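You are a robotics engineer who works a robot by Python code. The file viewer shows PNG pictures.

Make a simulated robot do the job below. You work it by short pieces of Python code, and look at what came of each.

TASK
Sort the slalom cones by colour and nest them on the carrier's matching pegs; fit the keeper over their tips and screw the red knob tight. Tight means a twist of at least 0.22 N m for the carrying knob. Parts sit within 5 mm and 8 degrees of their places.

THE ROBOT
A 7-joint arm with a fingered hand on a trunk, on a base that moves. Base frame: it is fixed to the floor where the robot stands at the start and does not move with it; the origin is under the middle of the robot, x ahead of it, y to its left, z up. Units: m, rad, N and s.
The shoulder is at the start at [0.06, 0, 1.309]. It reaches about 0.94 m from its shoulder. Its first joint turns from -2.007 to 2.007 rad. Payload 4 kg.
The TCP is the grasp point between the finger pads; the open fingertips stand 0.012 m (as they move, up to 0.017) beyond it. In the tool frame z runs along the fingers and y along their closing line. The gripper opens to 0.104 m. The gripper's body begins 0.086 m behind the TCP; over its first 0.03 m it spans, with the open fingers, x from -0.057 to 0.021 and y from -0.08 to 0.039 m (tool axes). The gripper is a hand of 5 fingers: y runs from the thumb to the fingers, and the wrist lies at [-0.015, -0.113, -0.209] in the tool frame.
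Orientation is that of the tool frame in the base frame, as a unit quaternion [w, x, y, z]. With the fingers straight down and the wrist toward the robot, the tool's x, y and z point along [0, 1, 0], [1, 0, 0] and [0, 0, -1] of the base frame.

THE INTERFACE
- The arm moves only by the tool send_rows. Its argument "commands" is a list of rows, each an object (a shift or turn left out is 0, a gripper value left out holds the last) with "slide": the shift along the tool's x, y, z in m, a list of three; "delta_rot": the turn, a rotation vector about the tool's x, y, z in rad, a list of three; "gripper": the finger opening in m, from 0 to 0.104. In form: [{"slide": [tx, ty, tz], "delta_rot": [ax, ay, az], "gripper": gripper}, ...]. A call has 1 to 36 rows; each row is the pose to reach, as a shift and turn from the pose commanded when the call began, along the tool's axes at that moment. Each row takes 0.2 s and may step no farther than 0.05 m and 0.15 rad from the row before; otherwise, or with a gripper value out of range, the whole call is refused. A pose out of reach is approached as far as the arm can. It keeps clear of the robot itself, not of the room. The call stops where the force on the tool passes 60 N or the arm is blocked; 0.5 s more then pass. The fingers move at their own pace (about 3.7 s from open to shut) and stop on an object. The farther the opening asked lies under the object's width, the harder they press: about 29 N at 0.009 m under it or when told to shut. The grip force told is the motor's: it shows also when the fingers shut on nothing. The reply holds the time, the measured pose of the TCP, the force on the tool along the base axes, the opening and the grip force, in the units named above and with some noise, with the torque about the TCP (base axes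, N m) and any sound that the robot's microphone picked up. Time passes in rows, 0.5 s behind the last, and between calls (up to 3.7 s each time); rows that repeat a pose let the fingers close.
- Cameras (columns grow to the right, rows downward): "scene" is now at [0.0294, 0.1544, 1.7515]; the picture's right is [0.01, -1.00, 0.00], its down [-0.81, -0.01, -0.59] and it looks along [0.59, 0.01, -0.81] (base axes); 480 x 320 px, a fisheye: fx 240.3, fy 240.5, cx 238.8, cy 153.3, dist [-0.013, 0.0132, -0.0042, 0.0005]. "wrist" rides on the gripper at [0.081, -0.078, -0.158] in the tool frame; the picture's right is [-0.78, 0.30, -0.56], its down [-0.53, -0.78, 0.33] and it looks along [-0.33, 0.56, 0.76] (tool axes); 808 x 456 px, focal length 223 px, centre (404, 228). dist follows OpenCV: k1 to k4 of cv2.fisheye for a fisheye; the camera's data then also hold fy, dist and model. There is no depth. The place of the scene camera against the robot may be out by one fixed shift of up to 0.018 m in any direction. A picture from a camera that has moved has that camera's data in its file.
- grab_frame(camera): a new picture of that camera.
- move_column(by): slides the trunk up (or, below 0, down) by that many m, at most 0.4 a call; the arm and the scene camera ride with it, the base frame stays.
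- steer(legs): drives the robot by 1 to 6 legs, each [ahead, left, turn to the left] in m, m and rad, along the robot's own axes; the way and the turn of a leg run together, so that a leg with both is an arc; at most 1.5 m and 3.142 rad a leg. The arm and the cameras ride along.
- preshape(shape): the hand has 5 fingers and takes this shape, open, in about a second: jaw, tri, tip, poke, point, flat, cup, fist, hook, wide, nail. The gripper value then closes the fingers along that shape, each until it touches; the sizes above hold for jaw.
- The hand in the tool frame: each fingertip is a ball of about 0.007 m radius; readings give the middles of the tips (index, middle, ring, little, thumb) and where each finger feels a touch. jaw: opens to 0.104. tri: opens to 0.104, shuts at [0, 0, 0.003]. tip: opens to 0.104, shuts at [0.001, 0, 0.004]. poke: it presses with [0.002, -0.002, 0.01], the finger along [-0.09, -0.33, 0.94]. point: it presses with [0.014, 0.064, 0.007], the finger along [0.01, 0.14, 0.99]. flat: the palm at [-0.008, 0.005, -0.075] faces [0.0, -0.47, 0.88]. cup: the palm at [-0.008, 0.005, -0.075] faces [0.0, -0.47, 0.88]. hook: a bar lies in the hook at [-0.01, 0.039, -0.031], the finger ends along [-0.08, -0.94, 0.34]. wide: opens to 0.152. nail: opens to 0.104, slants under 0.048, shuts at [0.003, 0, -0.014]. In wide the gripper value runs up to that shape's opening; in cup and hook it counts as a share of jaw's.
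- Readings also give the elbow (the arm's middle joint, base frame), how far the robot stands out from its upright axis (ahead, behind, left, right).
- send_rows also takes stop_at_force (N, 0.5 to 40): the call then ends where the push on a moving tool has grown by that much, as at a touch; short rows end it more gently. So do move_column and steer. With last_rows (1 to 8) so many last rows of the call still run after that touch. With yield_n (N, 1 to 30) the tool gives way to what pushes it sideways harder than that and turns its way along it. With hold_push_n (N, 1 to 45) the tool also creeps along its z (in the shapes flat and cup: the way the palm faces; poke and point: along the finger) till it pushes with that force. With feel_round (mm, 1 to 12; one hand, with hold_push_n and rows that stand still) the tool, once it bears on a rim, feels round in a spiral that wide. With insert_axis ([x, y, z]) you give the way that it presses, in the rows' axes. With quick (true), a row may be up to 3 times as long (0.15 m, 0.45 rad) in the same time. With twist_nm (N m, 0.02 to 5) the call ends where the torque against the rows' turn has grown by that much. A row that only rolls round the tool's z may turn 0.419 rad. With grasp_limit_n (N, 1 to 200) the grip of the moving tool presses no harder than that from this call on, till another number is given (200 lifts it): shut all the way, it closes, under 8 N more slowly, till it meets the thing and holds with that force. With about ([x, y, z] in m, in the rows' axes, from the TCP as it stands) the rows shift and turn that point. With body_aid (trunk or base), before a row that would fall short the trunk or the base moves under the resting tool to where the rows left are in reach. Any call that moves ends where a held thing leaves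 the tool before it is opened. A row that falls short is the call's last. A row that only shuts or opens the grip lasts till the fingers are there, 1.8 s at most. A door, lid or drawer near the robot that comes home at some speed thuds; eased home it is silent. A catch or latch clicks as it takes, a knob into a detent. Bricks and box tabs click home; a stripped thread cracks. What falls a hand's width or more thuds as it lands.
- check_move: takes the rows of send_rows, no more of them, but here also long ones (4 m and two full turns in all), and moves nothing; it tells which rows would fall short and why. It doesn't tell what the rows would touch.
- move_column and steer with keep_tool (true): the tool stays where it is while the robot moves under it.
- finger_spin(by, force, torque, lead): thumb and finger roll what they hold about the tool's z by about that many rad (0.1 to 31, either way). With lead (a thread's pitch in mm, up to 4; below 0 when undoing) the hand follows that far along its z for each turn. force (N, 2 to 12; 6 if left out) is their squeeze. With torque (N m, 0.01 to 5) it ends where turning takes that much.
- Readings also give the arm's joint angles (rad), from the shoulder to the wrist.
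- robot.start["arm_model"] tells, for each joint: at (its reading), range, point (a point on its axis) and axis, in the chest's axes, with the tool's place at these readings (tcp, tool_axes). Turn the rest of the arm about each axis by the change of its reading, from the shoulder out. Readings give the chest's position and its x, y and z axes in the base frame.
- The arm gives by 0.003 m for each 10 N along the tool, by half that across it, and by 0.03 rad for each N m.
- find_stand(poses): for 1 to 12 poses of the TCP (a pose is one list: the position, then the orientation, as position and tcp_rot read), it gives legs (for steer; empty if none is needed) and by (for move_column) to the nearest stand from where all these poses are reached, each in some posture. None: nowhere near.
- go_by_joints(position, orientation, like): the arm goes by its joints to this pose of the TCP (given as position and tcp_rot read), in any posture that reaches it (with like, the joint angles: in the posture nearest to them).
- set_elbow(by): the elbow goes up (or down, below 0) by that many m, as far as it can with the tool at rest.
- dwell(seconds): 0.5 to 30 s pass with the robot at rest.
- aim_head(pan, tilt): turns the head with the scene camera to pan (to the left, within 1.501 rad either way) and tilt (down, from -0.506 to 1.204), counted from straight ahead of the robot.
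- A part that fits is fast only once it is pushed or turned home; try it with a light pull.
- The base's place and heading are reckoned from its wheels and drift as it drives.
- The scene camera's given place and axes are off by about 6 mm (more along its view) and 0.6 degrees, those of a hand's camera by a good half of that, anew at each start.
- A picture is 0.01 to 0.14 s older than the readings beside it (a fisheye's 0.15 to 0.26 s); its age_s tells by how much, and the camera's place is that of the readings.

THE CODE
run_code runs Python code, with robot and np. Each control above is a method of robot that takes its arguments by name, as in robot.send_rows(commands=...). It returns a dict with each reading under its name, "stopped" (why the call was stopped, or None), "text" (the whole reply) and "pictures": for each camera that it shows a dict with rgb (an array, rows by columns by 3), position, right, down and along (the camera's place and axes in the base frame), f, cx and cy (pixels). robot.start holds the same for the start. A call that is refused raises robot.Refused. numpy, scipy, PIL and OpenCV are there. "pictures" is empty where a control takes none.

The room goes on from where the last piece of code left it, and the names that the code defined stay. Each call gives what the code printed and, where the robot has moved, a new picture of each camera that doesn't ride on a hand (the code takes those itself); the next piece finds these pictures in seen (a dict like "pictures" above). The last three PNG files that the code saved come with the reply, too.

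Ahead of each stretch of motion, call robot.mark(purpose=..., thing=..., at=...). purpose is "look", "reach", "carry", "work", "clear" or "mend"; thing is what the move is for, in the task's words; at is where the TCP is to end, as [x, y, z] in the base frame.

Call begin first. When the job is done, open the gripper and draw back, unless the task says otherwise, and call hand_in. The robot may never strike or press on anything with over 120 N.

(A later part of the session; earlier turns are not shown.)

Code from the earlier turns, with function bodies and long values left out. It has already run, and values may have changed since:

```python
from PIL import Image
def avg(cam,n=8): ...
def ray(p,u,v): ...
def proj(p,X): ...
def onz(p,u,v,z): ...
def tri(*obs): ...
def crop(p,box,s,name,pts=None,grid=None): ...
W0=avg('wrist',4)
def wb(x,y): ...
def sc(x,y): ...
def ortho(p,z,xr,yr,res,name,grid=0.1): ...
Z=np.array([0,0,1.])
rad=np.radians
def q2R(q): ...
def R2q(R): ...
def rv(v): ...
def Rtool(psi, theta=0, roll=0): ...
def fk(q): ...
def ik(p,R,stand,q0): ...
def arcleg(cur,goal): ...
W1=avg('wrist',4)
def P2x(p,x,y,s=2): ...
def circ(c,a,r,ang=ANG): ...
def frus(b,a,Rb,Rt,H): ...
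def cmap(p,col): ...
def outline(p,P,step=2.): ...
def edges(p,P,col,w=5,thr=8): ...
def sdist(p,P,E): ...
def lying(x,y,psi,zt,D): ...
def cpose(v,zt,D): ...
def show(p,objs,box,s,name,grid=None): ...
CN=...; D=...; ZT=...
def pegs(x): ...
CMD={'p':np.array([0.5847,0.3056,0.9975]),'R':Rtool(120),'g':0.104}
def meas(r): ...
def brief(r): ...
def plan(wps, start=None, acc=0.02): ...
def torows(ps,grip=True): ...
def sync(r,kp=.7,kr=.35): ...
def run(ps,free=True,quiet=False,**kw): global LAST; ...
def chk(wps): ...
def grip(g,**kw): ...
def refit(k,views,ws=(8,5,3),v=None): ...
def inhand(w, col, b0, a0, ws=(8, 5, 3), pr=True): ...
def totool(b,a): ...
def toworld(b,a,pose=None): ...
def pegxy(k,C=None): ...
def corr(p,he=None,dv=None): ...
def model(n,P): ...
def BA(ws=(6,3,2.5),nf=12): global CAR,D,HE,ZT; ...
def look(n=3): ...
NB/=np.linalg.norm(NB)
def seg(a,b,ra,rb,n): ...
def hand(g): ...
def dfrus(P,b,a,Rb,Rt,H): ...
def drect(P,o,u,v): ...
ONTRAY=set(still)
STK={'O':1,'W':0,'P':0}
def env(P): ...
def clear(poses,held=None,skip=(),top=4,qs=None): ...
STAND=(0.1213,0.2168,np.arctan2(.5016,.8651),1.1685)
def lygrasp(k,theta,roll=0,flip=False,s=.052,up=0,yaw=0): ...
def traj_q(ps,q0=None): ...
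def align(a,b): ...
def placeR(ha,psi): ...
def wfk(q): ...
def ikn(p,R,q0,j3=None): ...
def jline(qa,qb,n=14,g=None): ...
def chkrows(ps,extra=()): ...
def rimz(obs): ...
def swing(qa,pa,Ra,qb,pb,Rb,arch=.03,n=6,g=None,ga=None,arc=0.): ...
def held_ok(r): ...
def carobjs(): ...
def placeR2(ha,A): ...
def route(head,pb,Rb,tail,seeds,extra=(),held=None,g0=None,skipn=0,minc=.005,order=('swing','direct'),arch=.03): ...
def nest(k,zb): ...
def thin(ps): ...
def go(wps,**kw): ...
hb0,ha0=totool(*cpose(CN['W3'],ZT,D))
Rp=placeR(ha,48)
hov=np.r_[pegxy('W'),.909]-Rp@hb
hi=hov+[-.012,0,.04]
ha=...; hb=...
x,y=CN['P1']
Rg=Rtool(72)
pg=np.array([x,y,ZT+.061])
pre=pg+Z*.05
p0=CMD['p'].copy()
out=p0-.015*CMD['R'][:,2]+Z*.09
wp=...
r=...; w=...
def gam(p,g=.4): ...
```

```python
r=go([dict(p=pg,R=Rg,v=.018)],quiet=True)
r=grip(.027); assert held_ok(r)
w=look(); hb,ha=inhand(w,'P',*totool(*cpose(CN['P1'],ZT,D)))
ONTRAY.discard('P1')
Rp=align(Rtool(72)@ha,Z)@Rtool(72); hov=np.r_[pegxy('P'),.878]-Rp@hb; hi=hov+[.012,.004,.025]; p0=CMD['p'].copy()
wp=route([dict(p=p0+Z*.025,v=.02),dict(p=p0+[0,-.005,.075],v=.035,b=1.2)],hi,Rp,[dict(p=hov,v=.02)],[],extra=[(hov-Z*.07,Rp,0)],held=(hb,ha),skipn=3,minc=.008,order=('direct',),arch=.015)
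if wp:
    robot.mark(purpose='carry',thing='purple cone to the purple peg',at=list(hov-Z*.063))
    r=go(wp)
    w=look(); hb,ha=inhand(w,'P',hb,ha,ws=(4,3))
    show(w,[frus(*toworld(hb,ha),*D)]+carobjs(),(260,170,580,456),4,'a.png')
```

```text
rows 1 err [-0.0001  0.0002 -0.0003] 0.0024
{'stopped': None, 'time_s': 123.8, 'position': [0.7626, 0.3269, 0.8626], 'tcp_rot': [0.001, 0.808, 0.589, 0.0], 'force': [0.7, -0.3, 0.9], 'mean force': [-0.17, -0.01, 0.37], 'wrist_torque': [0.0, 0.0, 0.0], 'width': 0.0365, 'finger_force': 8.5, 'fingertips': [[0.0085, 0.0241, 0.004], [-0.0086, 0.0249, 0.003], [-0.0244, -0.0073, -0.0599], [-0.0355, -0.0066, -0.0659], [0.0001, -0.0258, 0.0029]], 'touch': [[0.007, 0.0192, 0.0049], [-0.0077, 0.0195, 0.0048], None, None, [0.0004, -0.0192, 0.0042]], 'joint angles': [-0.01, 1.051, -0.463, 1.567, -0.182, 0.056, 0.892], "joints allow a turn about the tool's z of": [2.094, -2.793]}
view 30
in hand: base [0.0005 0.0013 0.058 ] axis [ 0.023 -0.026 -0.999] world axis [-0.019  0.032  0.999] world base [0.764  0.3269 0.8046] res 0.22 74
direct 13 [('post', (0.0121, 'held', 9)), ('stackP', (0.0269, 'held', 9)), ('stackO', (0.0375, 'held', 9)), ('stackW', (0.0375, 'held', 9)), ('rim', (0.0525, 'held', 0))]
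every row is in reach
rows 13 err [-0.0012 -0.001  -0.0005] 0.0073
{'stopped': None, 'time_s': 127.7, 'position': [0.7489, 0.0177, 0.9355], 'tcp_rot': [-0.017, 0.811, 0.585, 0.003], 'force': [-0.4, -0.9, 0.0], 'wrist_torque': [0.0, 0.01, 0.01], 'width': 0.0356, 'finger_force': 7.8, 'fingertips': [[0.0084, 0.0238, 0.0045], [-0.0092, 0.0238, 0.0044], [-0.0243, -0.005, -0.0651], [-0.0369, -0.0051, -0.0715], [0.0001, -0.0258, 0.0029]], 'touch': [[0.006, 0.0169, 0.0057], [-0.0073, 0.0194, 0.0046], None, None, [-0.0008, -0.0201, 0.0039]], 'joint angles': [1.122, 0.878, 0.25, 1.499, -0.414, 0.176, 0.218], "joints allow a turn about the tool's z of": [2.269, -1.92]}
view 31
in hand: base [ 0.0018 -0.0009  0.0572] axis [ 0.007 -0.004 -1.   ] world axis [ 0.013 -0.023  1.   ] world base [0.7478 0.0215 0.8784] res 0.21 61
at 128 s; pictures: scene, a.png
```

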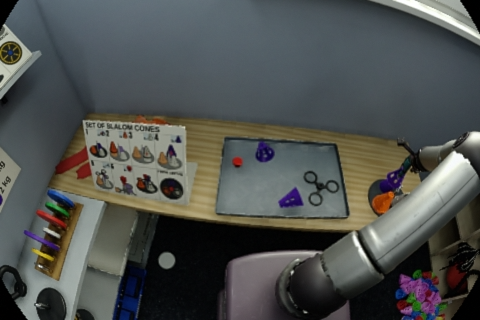

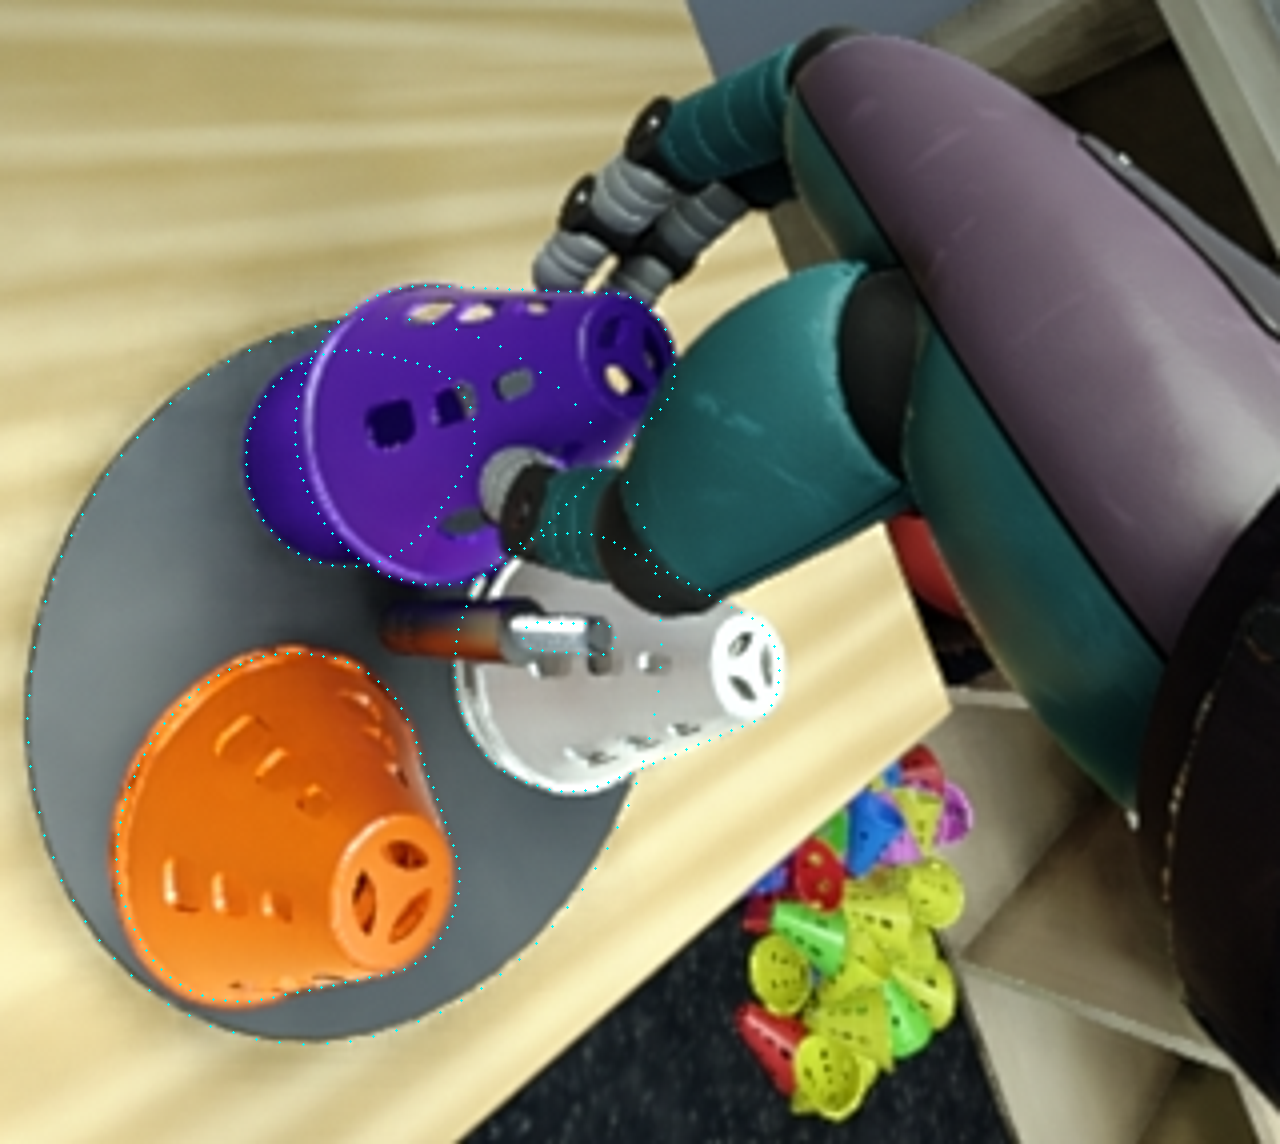

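```python
Rp=align(CMD['R']@ha,Z)@CMD['R']; tgt=np.r_[pegxy('P'),.8135]-Rp@hb
r=go([dict(p=tgt+Z*.03,R=Rp,v=.02),dict(p=tgt,v=.012)]); STK['P']=1
w=look(); show(w,carobjs(),(260,170,620,456),4,'a.png')
p0=CMD['p'].copy()
pg,Rg=lygrasp('P3',36,0,s=.05,up=.0015,yaw=6); pre=pg-.012*Rg[:,2]+Z*.04; hi=pre+[.04,-.02,.04]
wp=route([dict(p=p0+Z*.08,g=.058,v=.033,b=1.2)],hi,Rg,[dict(p=pre,v=.025)],[[-.2,1,0,2.3,.3,-1.2,-.7]],extra=[(pg,Rg,0)],g0=.05,order=('direct','swing'))
```

```text
rows 6 err [-0.0007  0.0008  0.0008] 0.0015
{'stopped': None, 'time_s': 129.3, 'position': [0.7501, 0.0189, 0.8715], 'tcp_rot': [-0.004, 0.81, 0.587, 0.001], 'force': [1.1, 0.9, 0.6], 'wrist_torque': [0.04, 0.0, 0.0], 'width': 0.0356, 'finger_force': 8.2, 'fingertips': [[0.0084, 0.0238, 0.0045], [-0.0092, 0.0238, 0.0044], [-0.0243, -0.005, -0.0651], [-0.0369, -0.0051, -0.0715], [0.0001, -0.0258, 0.0029]], 'touch': [[0.0068, 0.0188, 0.0053], [-0.0077, 0.0193, 0.0049], None, None, [0.0001, -0.0204, 0.0032]], 'joint angles': [1.033, 1.004, 0.127, 1.482, -0.408, 0.026, 0.251], "joints allow a turn about the tool's z of": [2.269, -1.92]}
view 32
direct 17 [('stackP', (0.0111, 'thumb', 0)), ('post', (0.023, 'thumb', 0)), ('P3', (0.0266, 'thumb', 14)), ('stackO', (0.0387, 'thumb', 0)), ('rim', (0.044, 'thumb', 16))]
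every row is in reach
at 129 s; pictures: scene, a.png
```

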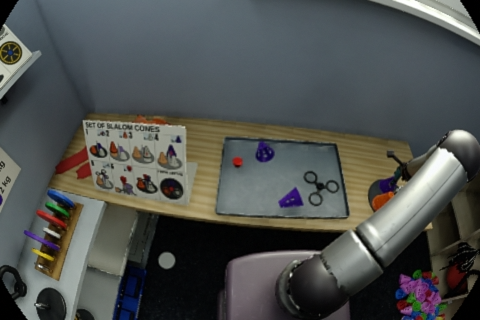

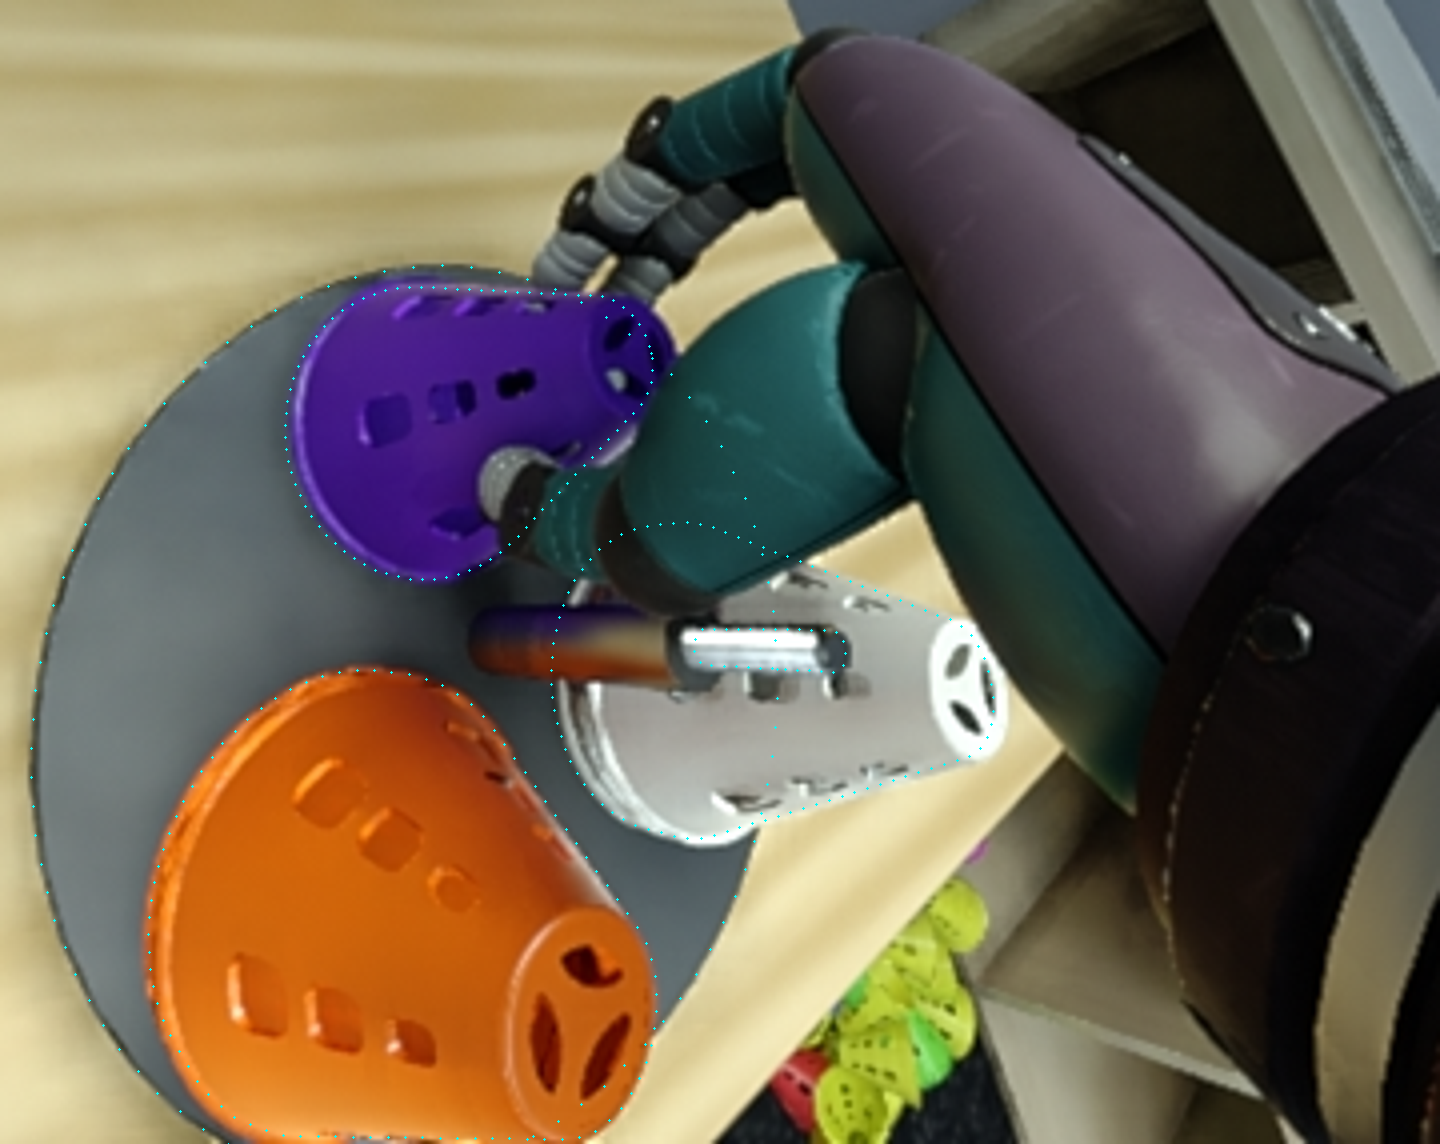

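```python
STAND_A=STAND
def hold_of(k,th,flip=False):
    p_,R_=lygrasp(k,th,0,flip,s=.05,up=.001,yaw=-6 if flip else 6); b,a=cpose(CN[k],ZT,D); return R_.T@(b-p_),R_.T@a
for st in ((.22,.22,rad(30),1.1685),(.25,.17,rad(30),1.1685),(.235,.22,rad(24),1.1685),(.28,.12,rad(24),1.1685)):
    STAND=st; print(st,round(np.array([st[0],st[1],0])@NB,3))
    for k,th,zb in (('P3',38,.82),('P2',26,.827)):
        b_,a_=hold_of(k,th)
        for A in (-85,-95,-105):
            Rp_=placeR2(a_,A); t_=np.r_[pegxy('P'),zb]-Rp_@b_
            for j3 in (0,-.5):
                q,e_=ikn(t_,Rp_,np.array([.5,1.2,j3,1.2,-1,1.7,-2.8])); print(k,A,q.round(2),round(e_,3),end=' | ')
            print(clear([(t_,Rp_,.056)],qs=[q],top=3,skip=('stackP',)))
    p_,R_=lygrasp('P2',25,0,s=.05,up=.001,yaw=6); print('  P2 pick',ikn(p_,R_,np.array([-.3,1.2,0,1,-.6,1.5,1.6]))[0].round(2))
STAND=STAND_A
for th in (42,46,50):
  for s_ in (.05,.045):
    p_,R_=lygrasp('P3',th,0,True,s=s_,up=.001,yaw=-6); print(th,s_,clear([(p_,R_,.056)]))
  b_,a_=hold_of('P3',th,True); Rp_=placeR2(a_,-110); t_=np.r_[pegxy('P'),.82]-Rp_@b_; print(clear([(t_,Rp_,.056)]))
```

```text
(0.22, 0.22, np.float64(0.5235987755982988), 1.1685) 0.291
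P3 -85 [ 0.55  1.54 -0.    0.89 -0.98  1.77 -2.46] 0.0 | P3 -85 [ 0.32  1.6  -0.5   0.89 -0.5   1.61 -2.63] 0.0 | [('post', (0.0106, 'index', 0)), ('stackO', (0.0206, 'middle', 0)), ('disc', (0.0232, 'little', 0))]
P3 -95 [ 0.58  1.65 -0.    0.62 -0.9   1.94 -2.52] 0.0 | P3 -95 [ 0.42  1.69 -0.5   0.62 -0.43  1.84 -2.66] 0.0 | [('post', (0.0147, 'index', 0)), ('disc', (0.0232, 'little', 0)), ('stackO', (0.0257, 'middle', 0))]
P3 -105 [ 0.45  1.82 -0.89  0.4  -0.    2.01 -2.75] 0.04 | P3 -105 [ 0.45  1.82 -0.89  0.4  -0.    2.01 -2.75] 0.04 | [('post', (0.02, 'index', 0)), ('wall', (0.0233, 'wrist', 0)), ('disc', (0.0233, 'little', 0))]
P2 -85 [ 0.53  1.63 -0.    0.81 -1.09  1.88 -2.34] 0.0 | P2 -85 [ 0.32  1.69 -0.5   0.81 -0.61  1.71 -2.49] 0.0 | [('post', (0.0118, 'index', 0)), ('disc', (0.0183, 'little', 0)), ('stackO', (0.0209, 'middle', 0))]
P2 -95 [ 0.51  1.76 -0.2   0.51 -0.84  2.01 -2.49] 0.0 | P2 -95 [ 0.43  1.79 -0.5   0.51 -0.55  1.95 -2.56] 0.0 | [('post', (0.0163, 'index', 0)), ('disc', (0.0183, 'little', 0)), ('stackO', (0.0259, 'middle', 0))]
P2 -105 [ 0.39  1.88 -1.02  0.43 -0.    2.01 -2.69] 0.091 | P2 -105 [ 0.39  1.88 -1.02  0.43 -0.    2.01 -2.69] 0.091 | [('disc', (0.0183, 'little', 0)), ('post', (0.0217, 'index', 0)), ('wall', (0.0218, 'wrist', 0))]
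  P2 pick [-0.4   1.29  0.    1.05 -0.58  1.38  1.88]
(0.25, 0.17, np.float64(0.5235987755982988), 1.1685) 0.298
P3 -85 [ 0.46  1.48  0.    1.05 -0.89  1.75 -2.34] 0.0 | P3 -85 [ 0.19  1.54 -0.5   1.05 -0.43  1.58 -2.56] 0.0 | [('post', (0.0106, 'index', 0)), ('stackO', (0.0206, 'middle', 0)), ('disc', (0.0232, 'little', 0))]
P3 -95 [ 0.5   1.55  0.    0.85 -0.79  1.9  -2.38] 0.0 | P3 -95 [ 0.28  1.61 -0.5   0.85 -0.34  1.78 -2.57] 0.0 | [('post', (0.0147, 'index', 0)), ('disc', (0.0232, 'little', 0)), ('stackO', (0.0257, 'middle', 0))]
P3 -105 [ 0.45  1.66 -0.29  0.62 -0.45  2.01 -2.49] 0.0 | P3 -105 [ 0.38  1.69 -0.5   0.62 -0.27  1.98 -2.56] 0.0 | [('post', (0.02, 'index', 0)), ('wall', (0.0233, 'wrist', 0)), ('disc', (0.0233, 'little', 0))]
P2 -85 [ 0.44  1.57 -0.    0.98 -0.98  1.87 -2.22] 0.0 | P2 -85 [ 0.19  1.64 -0.5   0.98 -0.52  1.69 -2.42] 0.0 | [('post', (0.0118, 'index', 0)), ('disc', (0.0183, 'little', 0)), ('stackO', (0.0209, 'middle', 0))]
P2 -95 [ 0.47  1.65 -0.04  0.76 -0.87  2.01 -2.3 ] 0.0 | P2 -95 [ 0.28  1.7  -0.5   0.76 -0.45  1.89 -2.46] 0.0 | [('post', (0.0163, 'index', 0)), ('disc', (0.0183, 'little', 0)), ('stackO', (0.0259, 'middle', 0))]
P2 -105 [ 0.26  1.84 -0.92  0.6  -0.    2.01 -2.61] 0.043 | P2 -105 [ 0.26  1.84 -0.92  0.6  -0.    2.01 -2.61] 0.043 | [('disc', (0.0183, 'little', 0)), ('post', (0.0217, 'index', 0)), ('wall', (0.0218, 'wrist', 0))]
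  P2 pick [-0.49  1.35  0.    0.91 -0.52  1.48  1.89]
(0.235, 0.22, np.float64(0.4188790204786391), 1.1685) 0.305
P3 -85 [ 0.43  1.5  -0.    0.99 -0.96  1.74 -2.4 ] 0.0 | P3 -85 [ 0.18  1.56 -0.5   0.99 -0.49  1.56 -2.6 ] 0.0 | [('post', (0.0106, 'index', 0)), ('stackO', (0.0206, 'middle', 0)), ('disc', (0.0232, 'little', 0))]
P3 -95 [ 0.47  1.59 -0.    0.76 -0.87  1.89 -2.45] 0.0 | P3 -95 [ 0.27  1.64 -0.5   0.76 -0.41  1.77 -2.62] 0.0 | [('post', (0.0147, 'index', 0)), ('disc', (0.0232, 'little', 0)), ('stackO', (0.0257, 'middle', 0))]
P3 -105 [ 0.37  1.75 -0.56  0.47 -0.29  2.01 -2.64] 0.0 | P3 -105 [ 0.37  1.75 -0.56  0.47 -0.28  2.01 -2.65] 0.0 | [('post', (0.02, 'index', 0)), ('wall', (0.0233, 'wrist', 0)), ('disc', (0.0233, 'little', 0))]
P2 -85 [ 0.42  1.59 -0.    0.92 -1.07  1.85 -2.28] 0.0 | P2 -85 [ 0.18  1.65 -0.5   0.92 -0.59  1.67 -2.45] 0.0 | [('post', (0.0118, 'index', 0)), ('disc', (0.0183, 'little', 0)), ('stackO', (0.0209, 'middle', 0))]
P2 -95 [ 0.45  1.69 -0.    0.67 -0.99  2.01 -2.37] 0.0 | P2 -95 [ 0.28  1.73 -0.5   0.67 -0.52  1.88 -2.51] 0.0 | [('post', (0.0163, 'index', 0)), ('disc', (0.0183, 'little', 0)), ('stackO', (0.0259, 'middle', 0))]
P2 -105 [ 0.26  1.87 -0.99  0.49 -0.    2.01 -2.67] 0.049 | P2 -105 [ 0.26  1.87 -1.    0.49 -0.    2.01 -2.67] 0.049 | [('disc', (0.0183, 'little', 0)), ('post', (0.0217, 'index', 0)), ('wall', (0.0218, 'wrist', 0))]
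  P2 pick [-0.53  1.27  0.    1.09 -0.56  1.37  1.91]
(0.28, 0.12, np.float64(0.4188790204786391), 1.1685) 0.305
P3 -85 [ 0.24  1.43  0.    1.18 -0.78  1.74 -2.24] 0.0 | P3 -85 [-0.06  1.51 -0.5   1.18 -0.33  1.58 -2.5 ] 0.0 | [('post', (0.0106, 'index', 0)), ('stackO', (0.0206, 'middle', 0)), ('disc', (0.0232, 'little', 0))]
P3 -95 [ 0.29  1.49  0.    1.01 -0.68  1.87 -2.26] 0.0 | P3 -95 [ 0.03  1.56 -0.5   1.01 -0.25  1.75 -2.5 ] 0.0 | [('post', (0.0147, 'index', 0)), ('disc', (0.0232, 'little', 0)), ('stackO', (0.0257, 'middle', 0))]
P3 -105 [ 0.34  1.55  0.    0.85 -0.58  1.99 -2.25] 0.0 | P3 -105 [ 0.13  1.61 -0.5   0.85 -0.16  1.91 -2.48] 0.0 | [('post', (0.02, 'index', 0)), ('wall', (0.0233, 'wrist', 0)), ('disc', (0.0233, 'little', 0))]
P2 -85 [ 0.23  1.53  0.    1.1  -0.86  1.87 -2.12] 0.0 | P2 -85 [-0.06  1.6  -0.5   1.1  -0.41  1.69 -2.36] 0.0 | [('post', (0.0118, 'index', 0)), ('disc', (0.0183, 'little', 0)), ('stackO', (0.0209, 'middle', 0))]
P2 -95 [ 0.28  1.59 -0.    0.93 -0.76  2.   -2.15] 0.0 | P2 -95 [ 0.03  1.65 -0.5   0.93 -0.33  1.86 -2.38] 0.0 | [('post', (0.0163, 'index', 0)), ('disc', (0.0183, 'little', 0)), ('stackO', (0.0259, 'middle', 0))]
P2 -105 [ 0.02  1.77 -0.8   0.77 -0.    2.01 -2.52] 0.012 | P2 -105 [ 0.02  1.78 -0.8   0.77 -0.    2.01 -2.52] 0.011 | [('disc', (0.0183, 'little', 0)), ('post', (0.0217, 'index', 0)), ('wall', (0.0218, 'wrist', 0))]
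  P2 pick [-0.68  1.45  0.    0.68 -0.47  1.62  1.9 ]
42 0.05 [('rim', (0.0036, 'middle', 0)), ('P3', (0.0041, 'thumb', 0)), ('bench', (0.0083, 'middle', 0)), ('knob', (0.0984, 'wrist', 0))]
42 0.045 [('P3', (0.0026, 'thumb', 0)), ('rim', (0.0056, 'middle', 0)), ('bench', (0.0098, 'middle', 0)), ('knob', (0.0997, 'wrist', 0))]
[('rim', (0.006, 'camera', 0)), ('stackP', (0.0078, 'thumb', 0)), ('bench', (0.0247, 'camera', 0)), ('post', (0.0276, 'thumb', 0))]
46 0.05 [('rim', (0.0031, 'middle', 0)), ('P3', (0.0041, 'thumb', 0)), ('bench', (0.0079, 'middle', 0)), ('knob', (0.0898, 'wrist', 0))]
46 0.045 [('P3', (0.0026, 'thumb', 0)), ('rim', (0.005, 'middle', 0)), ('bench', (0.0094, 'middle', 0)), ('knob', (0.0908, 'wrist', 0))]
[('stackP', (0.0078, 'thumb', 0)), ('rim', (0.016, 'camera', 0)), ('post', (0.0275, 'thumb', 0)), ('stackO', (0.0324, 'thumb', 0))]
50 0.05 [('rim', (0.0016, 'middle', 0)), ('P3', (0.0042, 'thumb', 0)), ('bench', (0.0075, 'middle', 0)), ('knob', (0.0813, 'wrist', 0))]
50 0.045 [('P3', (0.0025, 'ring', 0)), ('rim', (0.0038, 'middle', 0)), ('bench', (0.009, 'middle', 0)), ('knob', (0.0821, 'wrist', 0))]
[('stackP', (0.0078, 'thumb', 0)), ('rim', (0.0275, 'camera', 0)), ('post', (0.0275, 'thumb', 0)), ('stackO', (0.0324, 'thumb', 0))]
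at 129 s; pictures: none, as the robot has not moved
```

```python
pg,Rg=lygrasp('P3',39,0,s=.05,up=.0015,yaw=6); pre=pg-.012*Rg[:,2]+Z*.04; hi=pre+[.04,-.02,.04]
wp=route([dict(p=p0+Z*.08,g=.058,v=.033,b=1.2)],hi,Rg,[dict(p=pre,v=.025)],[[-.2,1,0,2.3,.3,-1.2,-.7]],extra=[(pg,Rg,0)],g0=.05,order=('direct','swing'))
if wp:
    robot.mark(purpose='clear',thing='first purple cone',at=list(p0))
    grip(.05,quiet=True)
    robot.mark(purpose='reach',thing='front lying purple cone',at=list(pg))
    r=go(wp)
    w=look(); v=refit('P3',[w])
    show(w,[frus(*cpose(CN[k],ZT,D),*D) for k in ONTRAY]+carobjs(),(0,0,808,456),2,'a.png')
```

```text
direct 17 [('stackP', (0.0112, 'thumb', 0)), ('post', (0.023, 'thumb', 0)), ('P3', (0.0267, 'thumb', 14)), ('stackO', (0.0388, 'thumb', 0)), ('rim', (0.0435, 'thumb', 16))]
every row is in reach
rows 17 err [ 0.0009  0.0006 -0.0007] 0.0083
{'stopped': None, 'time_s': 135.4, 'position': [0.4685, 0.397, 0.8755], 'tcp_rot': [0.313, 0.303, 0.894, -0.107], 'force': [0.3, 1.0, 0.6], 'wrist_torque': [0.02, 0.01, 0.01], 'width': 0.0567, 'finger_force': 0.2, 'fingertips': [[0.008, 0.0355, 0.0038], [-0.0083, 0.0359, 0.0043], [-0.0254, -0.0065, -0.0561], [-0.0361, -0.0077, -0.0625], [0.0001, -0.0374, 0.0031]], 'joint angles': [-0.457, 0.911, -0.173, 2.494, 0.461, -1.044, -0.625], "joints allow a turn about the tool's z of": [5.76, -4.538]}
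view 33
P3 [0.509  0.3563] [136.8] was [0.5098 0.3582] [136.8] res 0.48 77
at 135 s; pictures: scene, a.png
```

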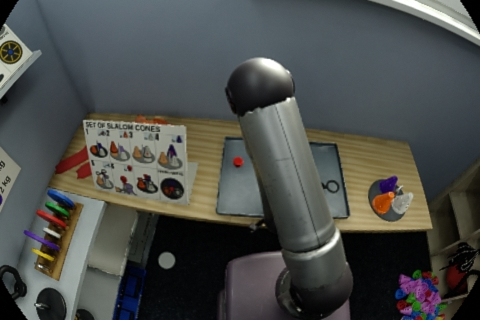

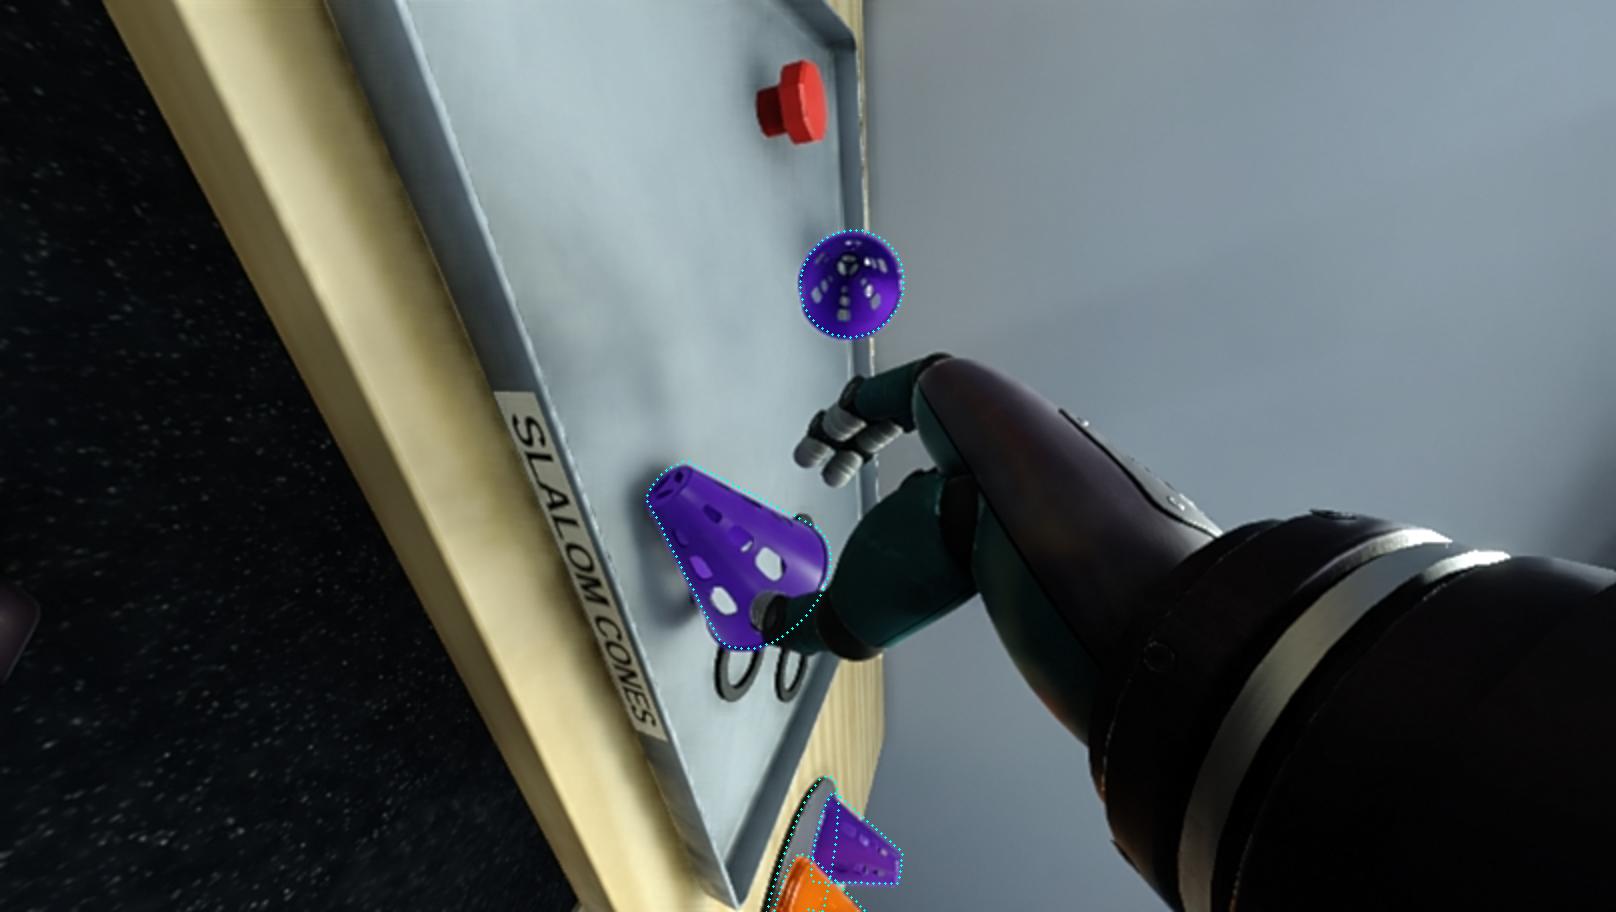

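```python
r=go([dict(p=pg+[0,-.0008,0],R=Rg,v=.015)])
assert np.linalg.norm(r['force'])<3 and not r['off']
r=grip(.031); assert held_ok(r)
w=look(); hb0,ha0=totool(*cpose(CN['P3'],ZT,D)); print(hb0.round(4),ha0.round(3)); hb,ha=inhand(w,'P',hb0,ha0,ws=(5,3))
if np.linalg.norm(hb-hb0)>.008: hb,ha=hb0,ha0
ONTRAY.discard('P3')
dB=np.array([.13,-.042,0])
Rp=placeR(ha,-90); hov=np.r_[pegxy('P'),.903]-Rp@hb; hi=hov+[.0,.005,.05]; p0=CMD['p'].copy()
wp=route([dict(p=p0+[.002,0,.025],v=.015),dict(p=p0+[.03,0,.10],v=.037,b=1.2)],hi-dB,Rp,[],[[.45,1.2,0,1.1,2.3,-1.8,.75]],held=(hb,ha),skipn=3,minc=.008)
if wp:
    robot.mark(purpose='carry',thing='second purple cone to the purple peg',at=list(hov-Z*.085))
    r=go(wp); wA=look(); hb,ha=inhand(wA,'P',hb,ha,ws=(6,3))
    print(clear([(CMD['p']+dB*t,CMD['R'],.04) for t in np.linspace(0,1,10)],held=(hb,ha)))
    show(wA,[frus(*toworld(hb,ha),*D)]+carobjs(),(0,0,808,456),2,'b.png')
    if held_ok(r) and not r['off']:
        d=rv(-Z*STAND[2])@dB; r=robot.steer(legs=[[float(d[0]),float(d[1]),0.]]); LAST=r; print(r['text']); sync(r,1,1)
        w=look(); show(w,[frus(*toworld(hb,ha),*D)]+carobjs(),(280,150,600,440),4,'a.png')
```

```text
rows 5 err [-0.0002  0.0003 -0.    ] 0.0039
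{'stopped': None, 'time_s': 136.7, 'position': [0.4734, 0.3914, 0.8268], 'tcp_rot': [0.317, 0.299, 0.894, -0.106], 'force': [0.4, -0.7, 0.7], 'wrist_torque': [-0.01, 0.03, 0.02], 'width': 0.0567, 'finger_force': 0.1, 'fingertips': [[0.008, 0.0355, 0.0038], [-0.0083, 0.0359, 0.0043], [-0.0254, -0.0065, -0.0561], [-0.0361, -0.0077, -0.0625], [0.0001, -0.0374, 0.0031]], 'joint angles': [-0.422, 1.129, -0.162, 2.407, 0.426, -1.164, -0.557], "joints allow a turn about the tool's z of": [5.585, -4.712]}
rows 1 err [0.0001 0.0001 0.0001] 0.0026
{'stopped': None, 'time_s': 137.9, 'position': [0.4736, 0.3914, 0.8269], 'tcp_rot': [0.317, 0.299, 0.894, -0.106], 'force': [-0.3, -0.1, -0.6], 'mean force': [0.11, 0.09, 0.0], 'wrist_torque': [-0.01, 0.02, 0.03], 'width': 0.0409, 'finger_force': 8.3, 'fingertips': [[0.0092, 0.0255, 0.0028], [-0.0082, 0.0291, 0.004], [-0.0245, -0.0072, -0.0609], [-0.0358, -0.0081, -0.0659], [0.0005, -0.0285, 0.0028]], 'touch': [[0.008, 0.0191, 0.0038], [-0.0094, 0.0244, 0.0034], None, None, [-0.002, -0.0231, 0.0036]], 'joint angles': [-0.422, 1.127, -0.162, 2.405, 0.424, -1.164, -0.557], "joints allow a turn about the tool's z of": [5.585, -4.712]}
view 34
[-0.0452 -0.0048  0.0219] [ 0.928  0.103 -0.357]
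in hand: base [-0.0481 -0.0055  0.0227] axis [ 0.919  0.124 -0.375] world axis [-0.684  0.67  -0.287] world base [0.5116 0.356  0.8395] res 0.22 53
swing [ 0.48  1.17 -0.    1.18  2.29 -1.89  0.66] arc 0 34 [('stackO', (0.051, 'held', 29)), ('post', (0.0689, 'held', 30)), ('bench', (0.0786, 'held', 0)), ('keeper', (0.0823, 'held', 0)), ('rim', (0.084, 'held', 0))]
every row is in reach
rows 34 err [0.0003 0.     0.0005] 0.0024
{'stopped': None, 'time_s': 145.8, 'position': [0.6219, 0.0705, 1.0069], 'tcp_rot': [0.429, 0.61, -0.561, 0.358], 'force': [-0.2, 0.5, 0.1], 'wrist_torque': [0.01, 0.0, -0.02], 'width': 0.0406, 'finger_force': 8.1, 'fingertips': [[0.009, 0.0259, 0.0045], [-0.0109, 0.0276, 0.0042], [-0.0249, -0.0043, -0.0652], [-0.0378, -0.005, -0.0711], [0.0012, -0.028, 0.0035]], 'touch': [[0.0079, 0.0212, 0.004], [-0.0094, 0.0234, 0.0034], None, None, [-0.001, -0.0227, 0.0044]], 'joint angles': [0.264, 1.204, -0.396, 1.194, 2.566, -1.744, 0.496], "joints allow a turn about the tool's z of": [2.793, -3.491]}
view 35
in hand: base [-0.0456 -0.008   0.0231] axis [ 0.916  0.154 -0.371] world axis [-0.033 -0.003  0.999] world base [0.6237 0.0663 0.9554] res 0.2 61
[('post', (0.0295, 'held', 7)), ('wall', (0.0491, 'wrist', 9)), ('stackO', (0.0521, 'held', 4)), ('stackP', (0.0672, 'held', 7))]
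time_s: 147.6
position: [0.7486, 0.0292, 1.0063]
tcp_rot: [0.429, 0.61, -0.561, 0.358]
force: [-0.1, -0.7, 0.8]
wrist_torque: [-0.03, -0.01, 0.0]
width: 0.0404
finger_force: 7.7
shape: tri
fingertips: [[0.009, 0.0259, 0.0045], [-0.0109, 0.0276, 0.0042], [-0.0249, -0.0043, -0.0652], [-0.0378, -0.005, -0.0711], [-0.0002, -0.0281, 0.0034]]
touch: [[0.0085, 0.0202, 0.0045], [-0.0097, 0.0241, 0.003], -, -, [-0.0023, -0.0232, 0.0041]]
joint angles: [0.262, 1.204, -0.396, 1.197, 2.567, -1.742, 0.497]
elbow: [0.6152, 0.292, 1.2942]
trunk travel left (down, up): [-0.748, 0.242]
robot x, y, heading: [0.2501, 0.179, 0.528]
stands out: [0.618, 0.276, 0.276, 0.407]
chest position: [0.2506, 0.1758, 1.1674]
chest axes: [[0.8652, 0.5013, -0.0019], [-0.5013, 0.8653, 0.0003], [0.0018, 0.0007, 1.0]]
head pan, tilt: [0.014, 0.937]
view 36
at 148 s; pictures: scene, b.png, a.png
```

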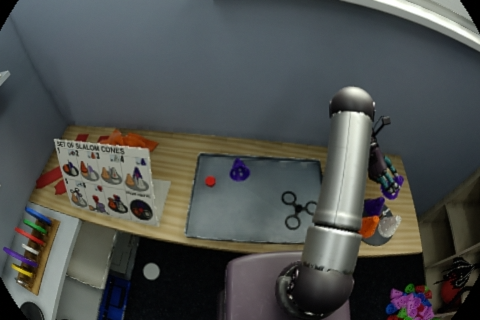

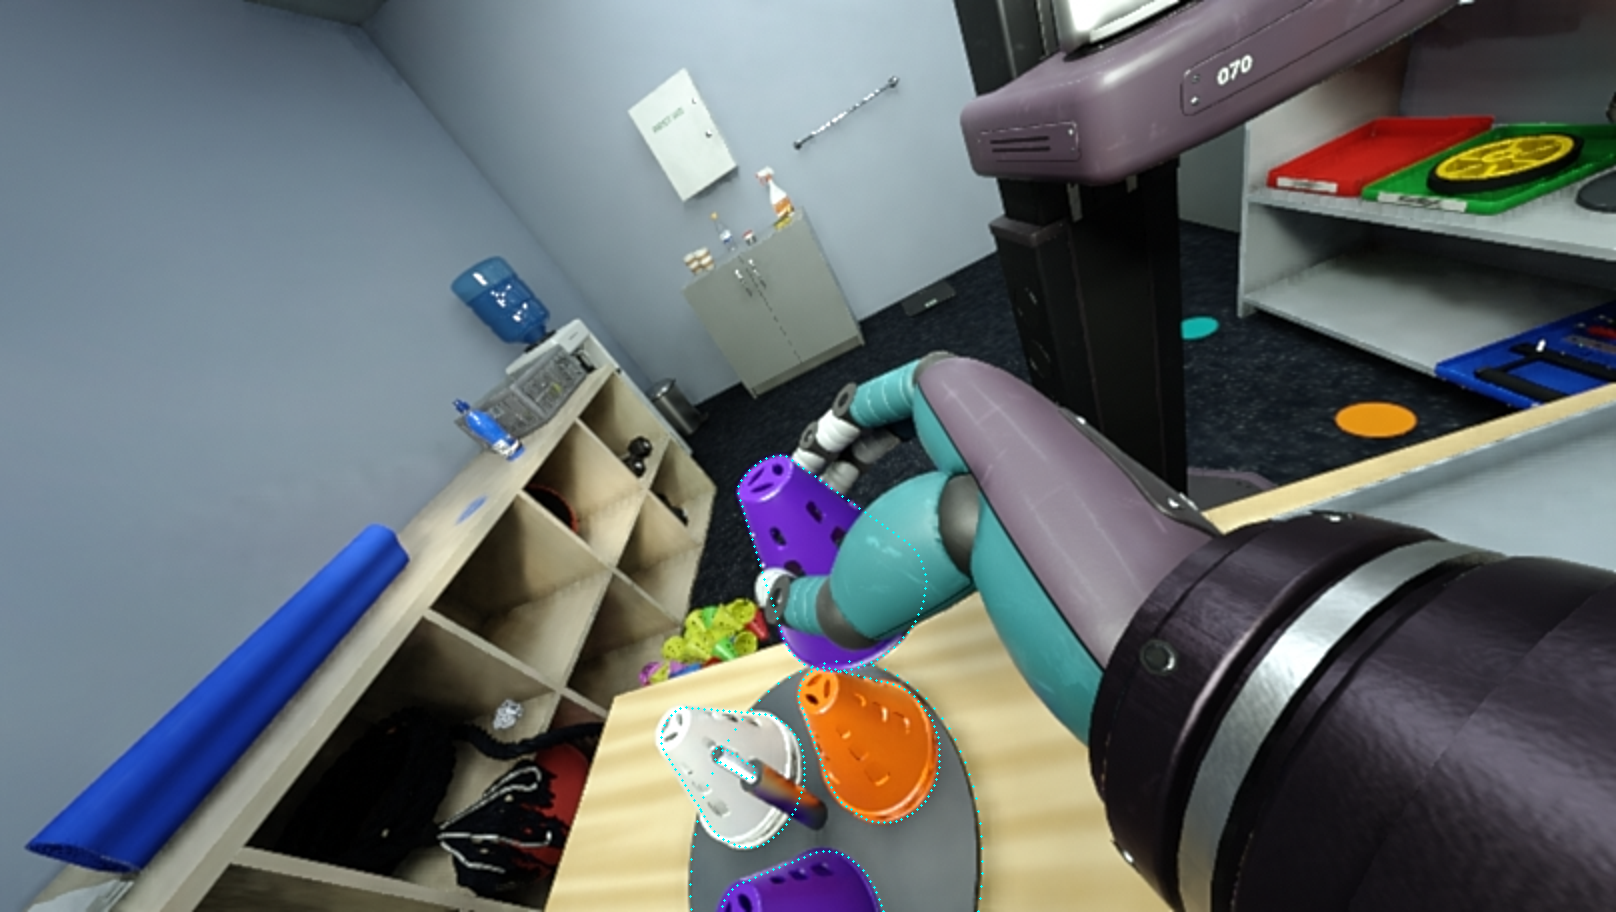

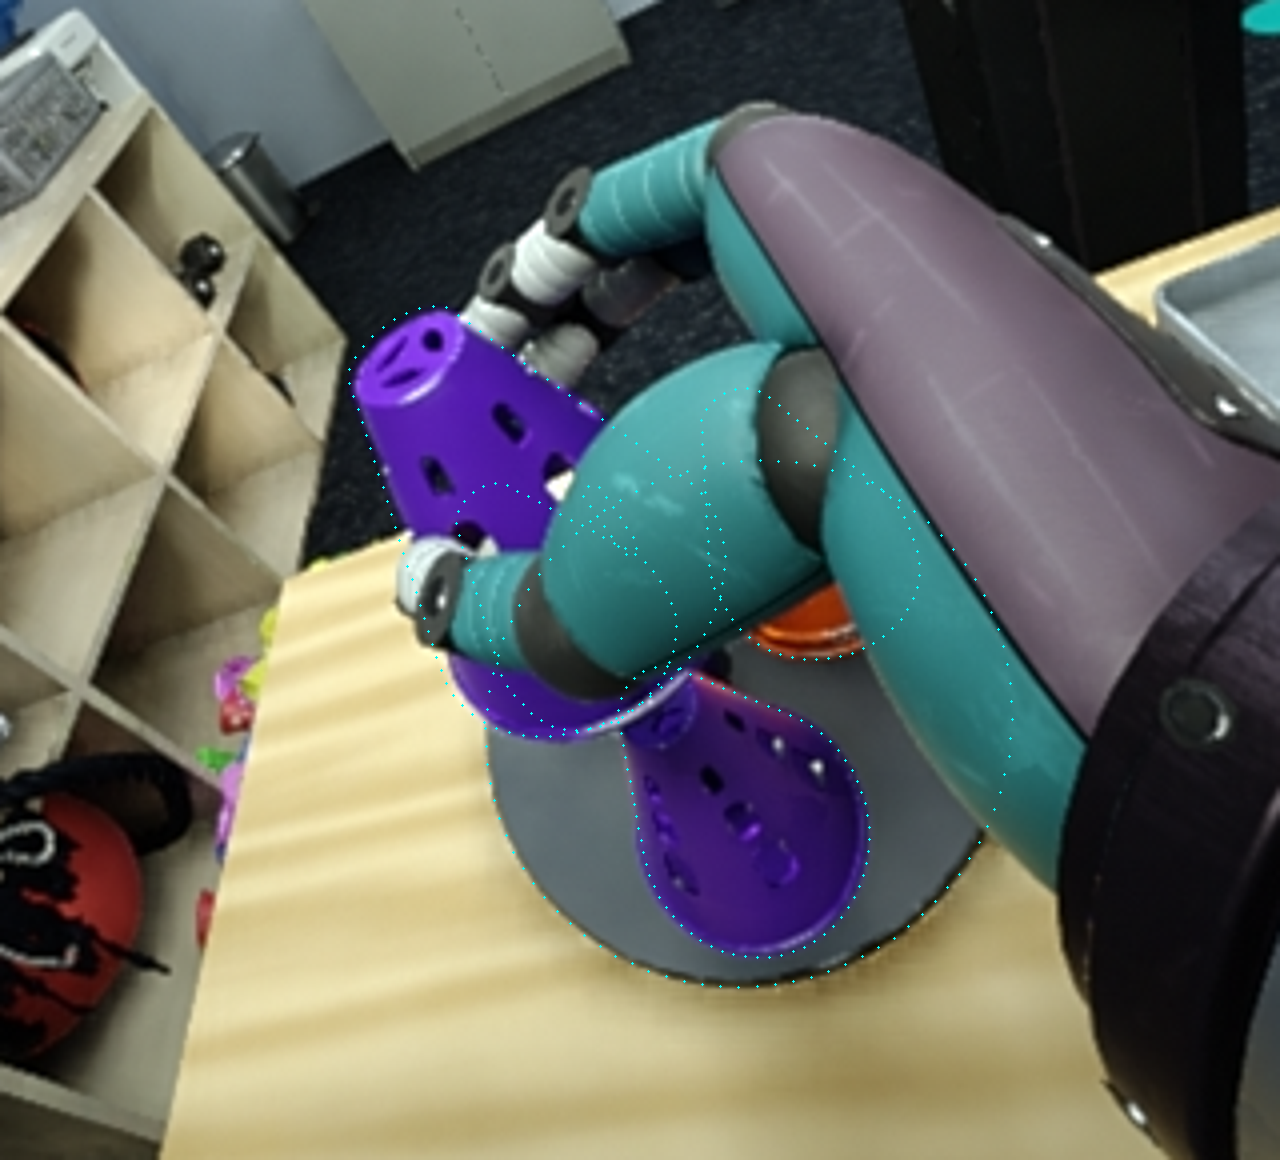

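```python
STAND=(0.2506,0.1758,np.arctan2(.5013,.8652),1.1674)
r=nest('P',.820)
p0=CMD['p'].copy(); out=p0-.015*CMD['R'][:,2]+Z*.085
pg,Rg=lygrasp('P2',24,0,s=.049,up=.0015,yaw=7); pre=pg+Z*.05; hi=pre+[-.01,-.025,.04]
print(clear([(pg,Rg,.058)],top=5))
wp=route([dict(p=out,g=.058,v=.03,b=1.2)],hi,Rg,[dict(p=pre,v=.025)],[[-.5,1.2,0,1,2.6,-1.5,-1.25]],extra=[(pg,Rg,0)],g0=.054,order=('swing','direct'))
ps=plan(wp,dict(CMD,g=.054)); print(clear(ps,top=8))
```

```text
[('post', (0.0223, 'index', 9)), ('disc', (0.027, 'little', 9)), ('stackO', (0.0352, 'middle', 9)), ('bench', (0.0371, 'little', 9))]
every row is in reach
rows 10 err [0.0005 0.0002 0.0005] 0.0068
{'stopped': None, 'time_s': 150.9, 'position': [0.7509, 0.0251, 0.8721], 'tcp_rot': [0.436, 0.616, -0.554, 0.35], 'force': [0.5, -0.4, 0.7], 'wrist_torque': [-0.04, 0.0, 0.02], 'width': 0.0403, 'finger_force': 7.5, 'fingertips': [[0.009, 0.0259, 0.0045], [-0.0084, 0.029, 0.0035], [-0.0249, -0.0043, -0.0652], [-0.0378, -0.005, -0.0711], [-0.0002, -0.0281, 0.0034]], 'touch': [[0.0078, 0.0199, 0.0039], [-0.0093, 0.0244, 0.0044], None, None, [-0.0022, -0.0232, 0.0042]], 'joint angles': [0.349, 1.52, -0.288, 0.958, 2.557, -1.735, 0.599], "joints allow a turn about the tool's z of": [2.618, -3.665]}
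view 37
[('P2', (0.0043, 'thumb', 0)), ('rim', (0.0095, 'index', 0)), ('bench', (0.0113, 'index', 0)), ('wall', (0.0245, 'camera', 0)), ('knob', (0.0686, 'thumb', 0))]
swing [-0.48  1.06 -0.    1.21  2.6  -1.45 -1.25] arc 0 26 [('stackP', (0.0096, 'thumb', 0)), ('post', (0.0168, 'index', 0)), ('P2', (0.023, 'thumb', 25)), ('wall', (0.0245, 'camera', 25)), ('stackO', (0.0302, 'middle', 0))]
every row is in reach
[('stackP', (0.0096, 'thumb', 0)), ('post', (0.0168, 'index', 0)), ('P2', (0.023, 'thumb', 25)), ('wall', (0.0245, 'camera', 25)), ('stackO', (0.0302, 'middle', 0)), ('disc', (0.0414, 'little', 0)), ('rim', (0.0415, 'index', 25)), ('bench', (0.0515, 'little', 0))]
at 151 s; pictures: scene, a.png
```

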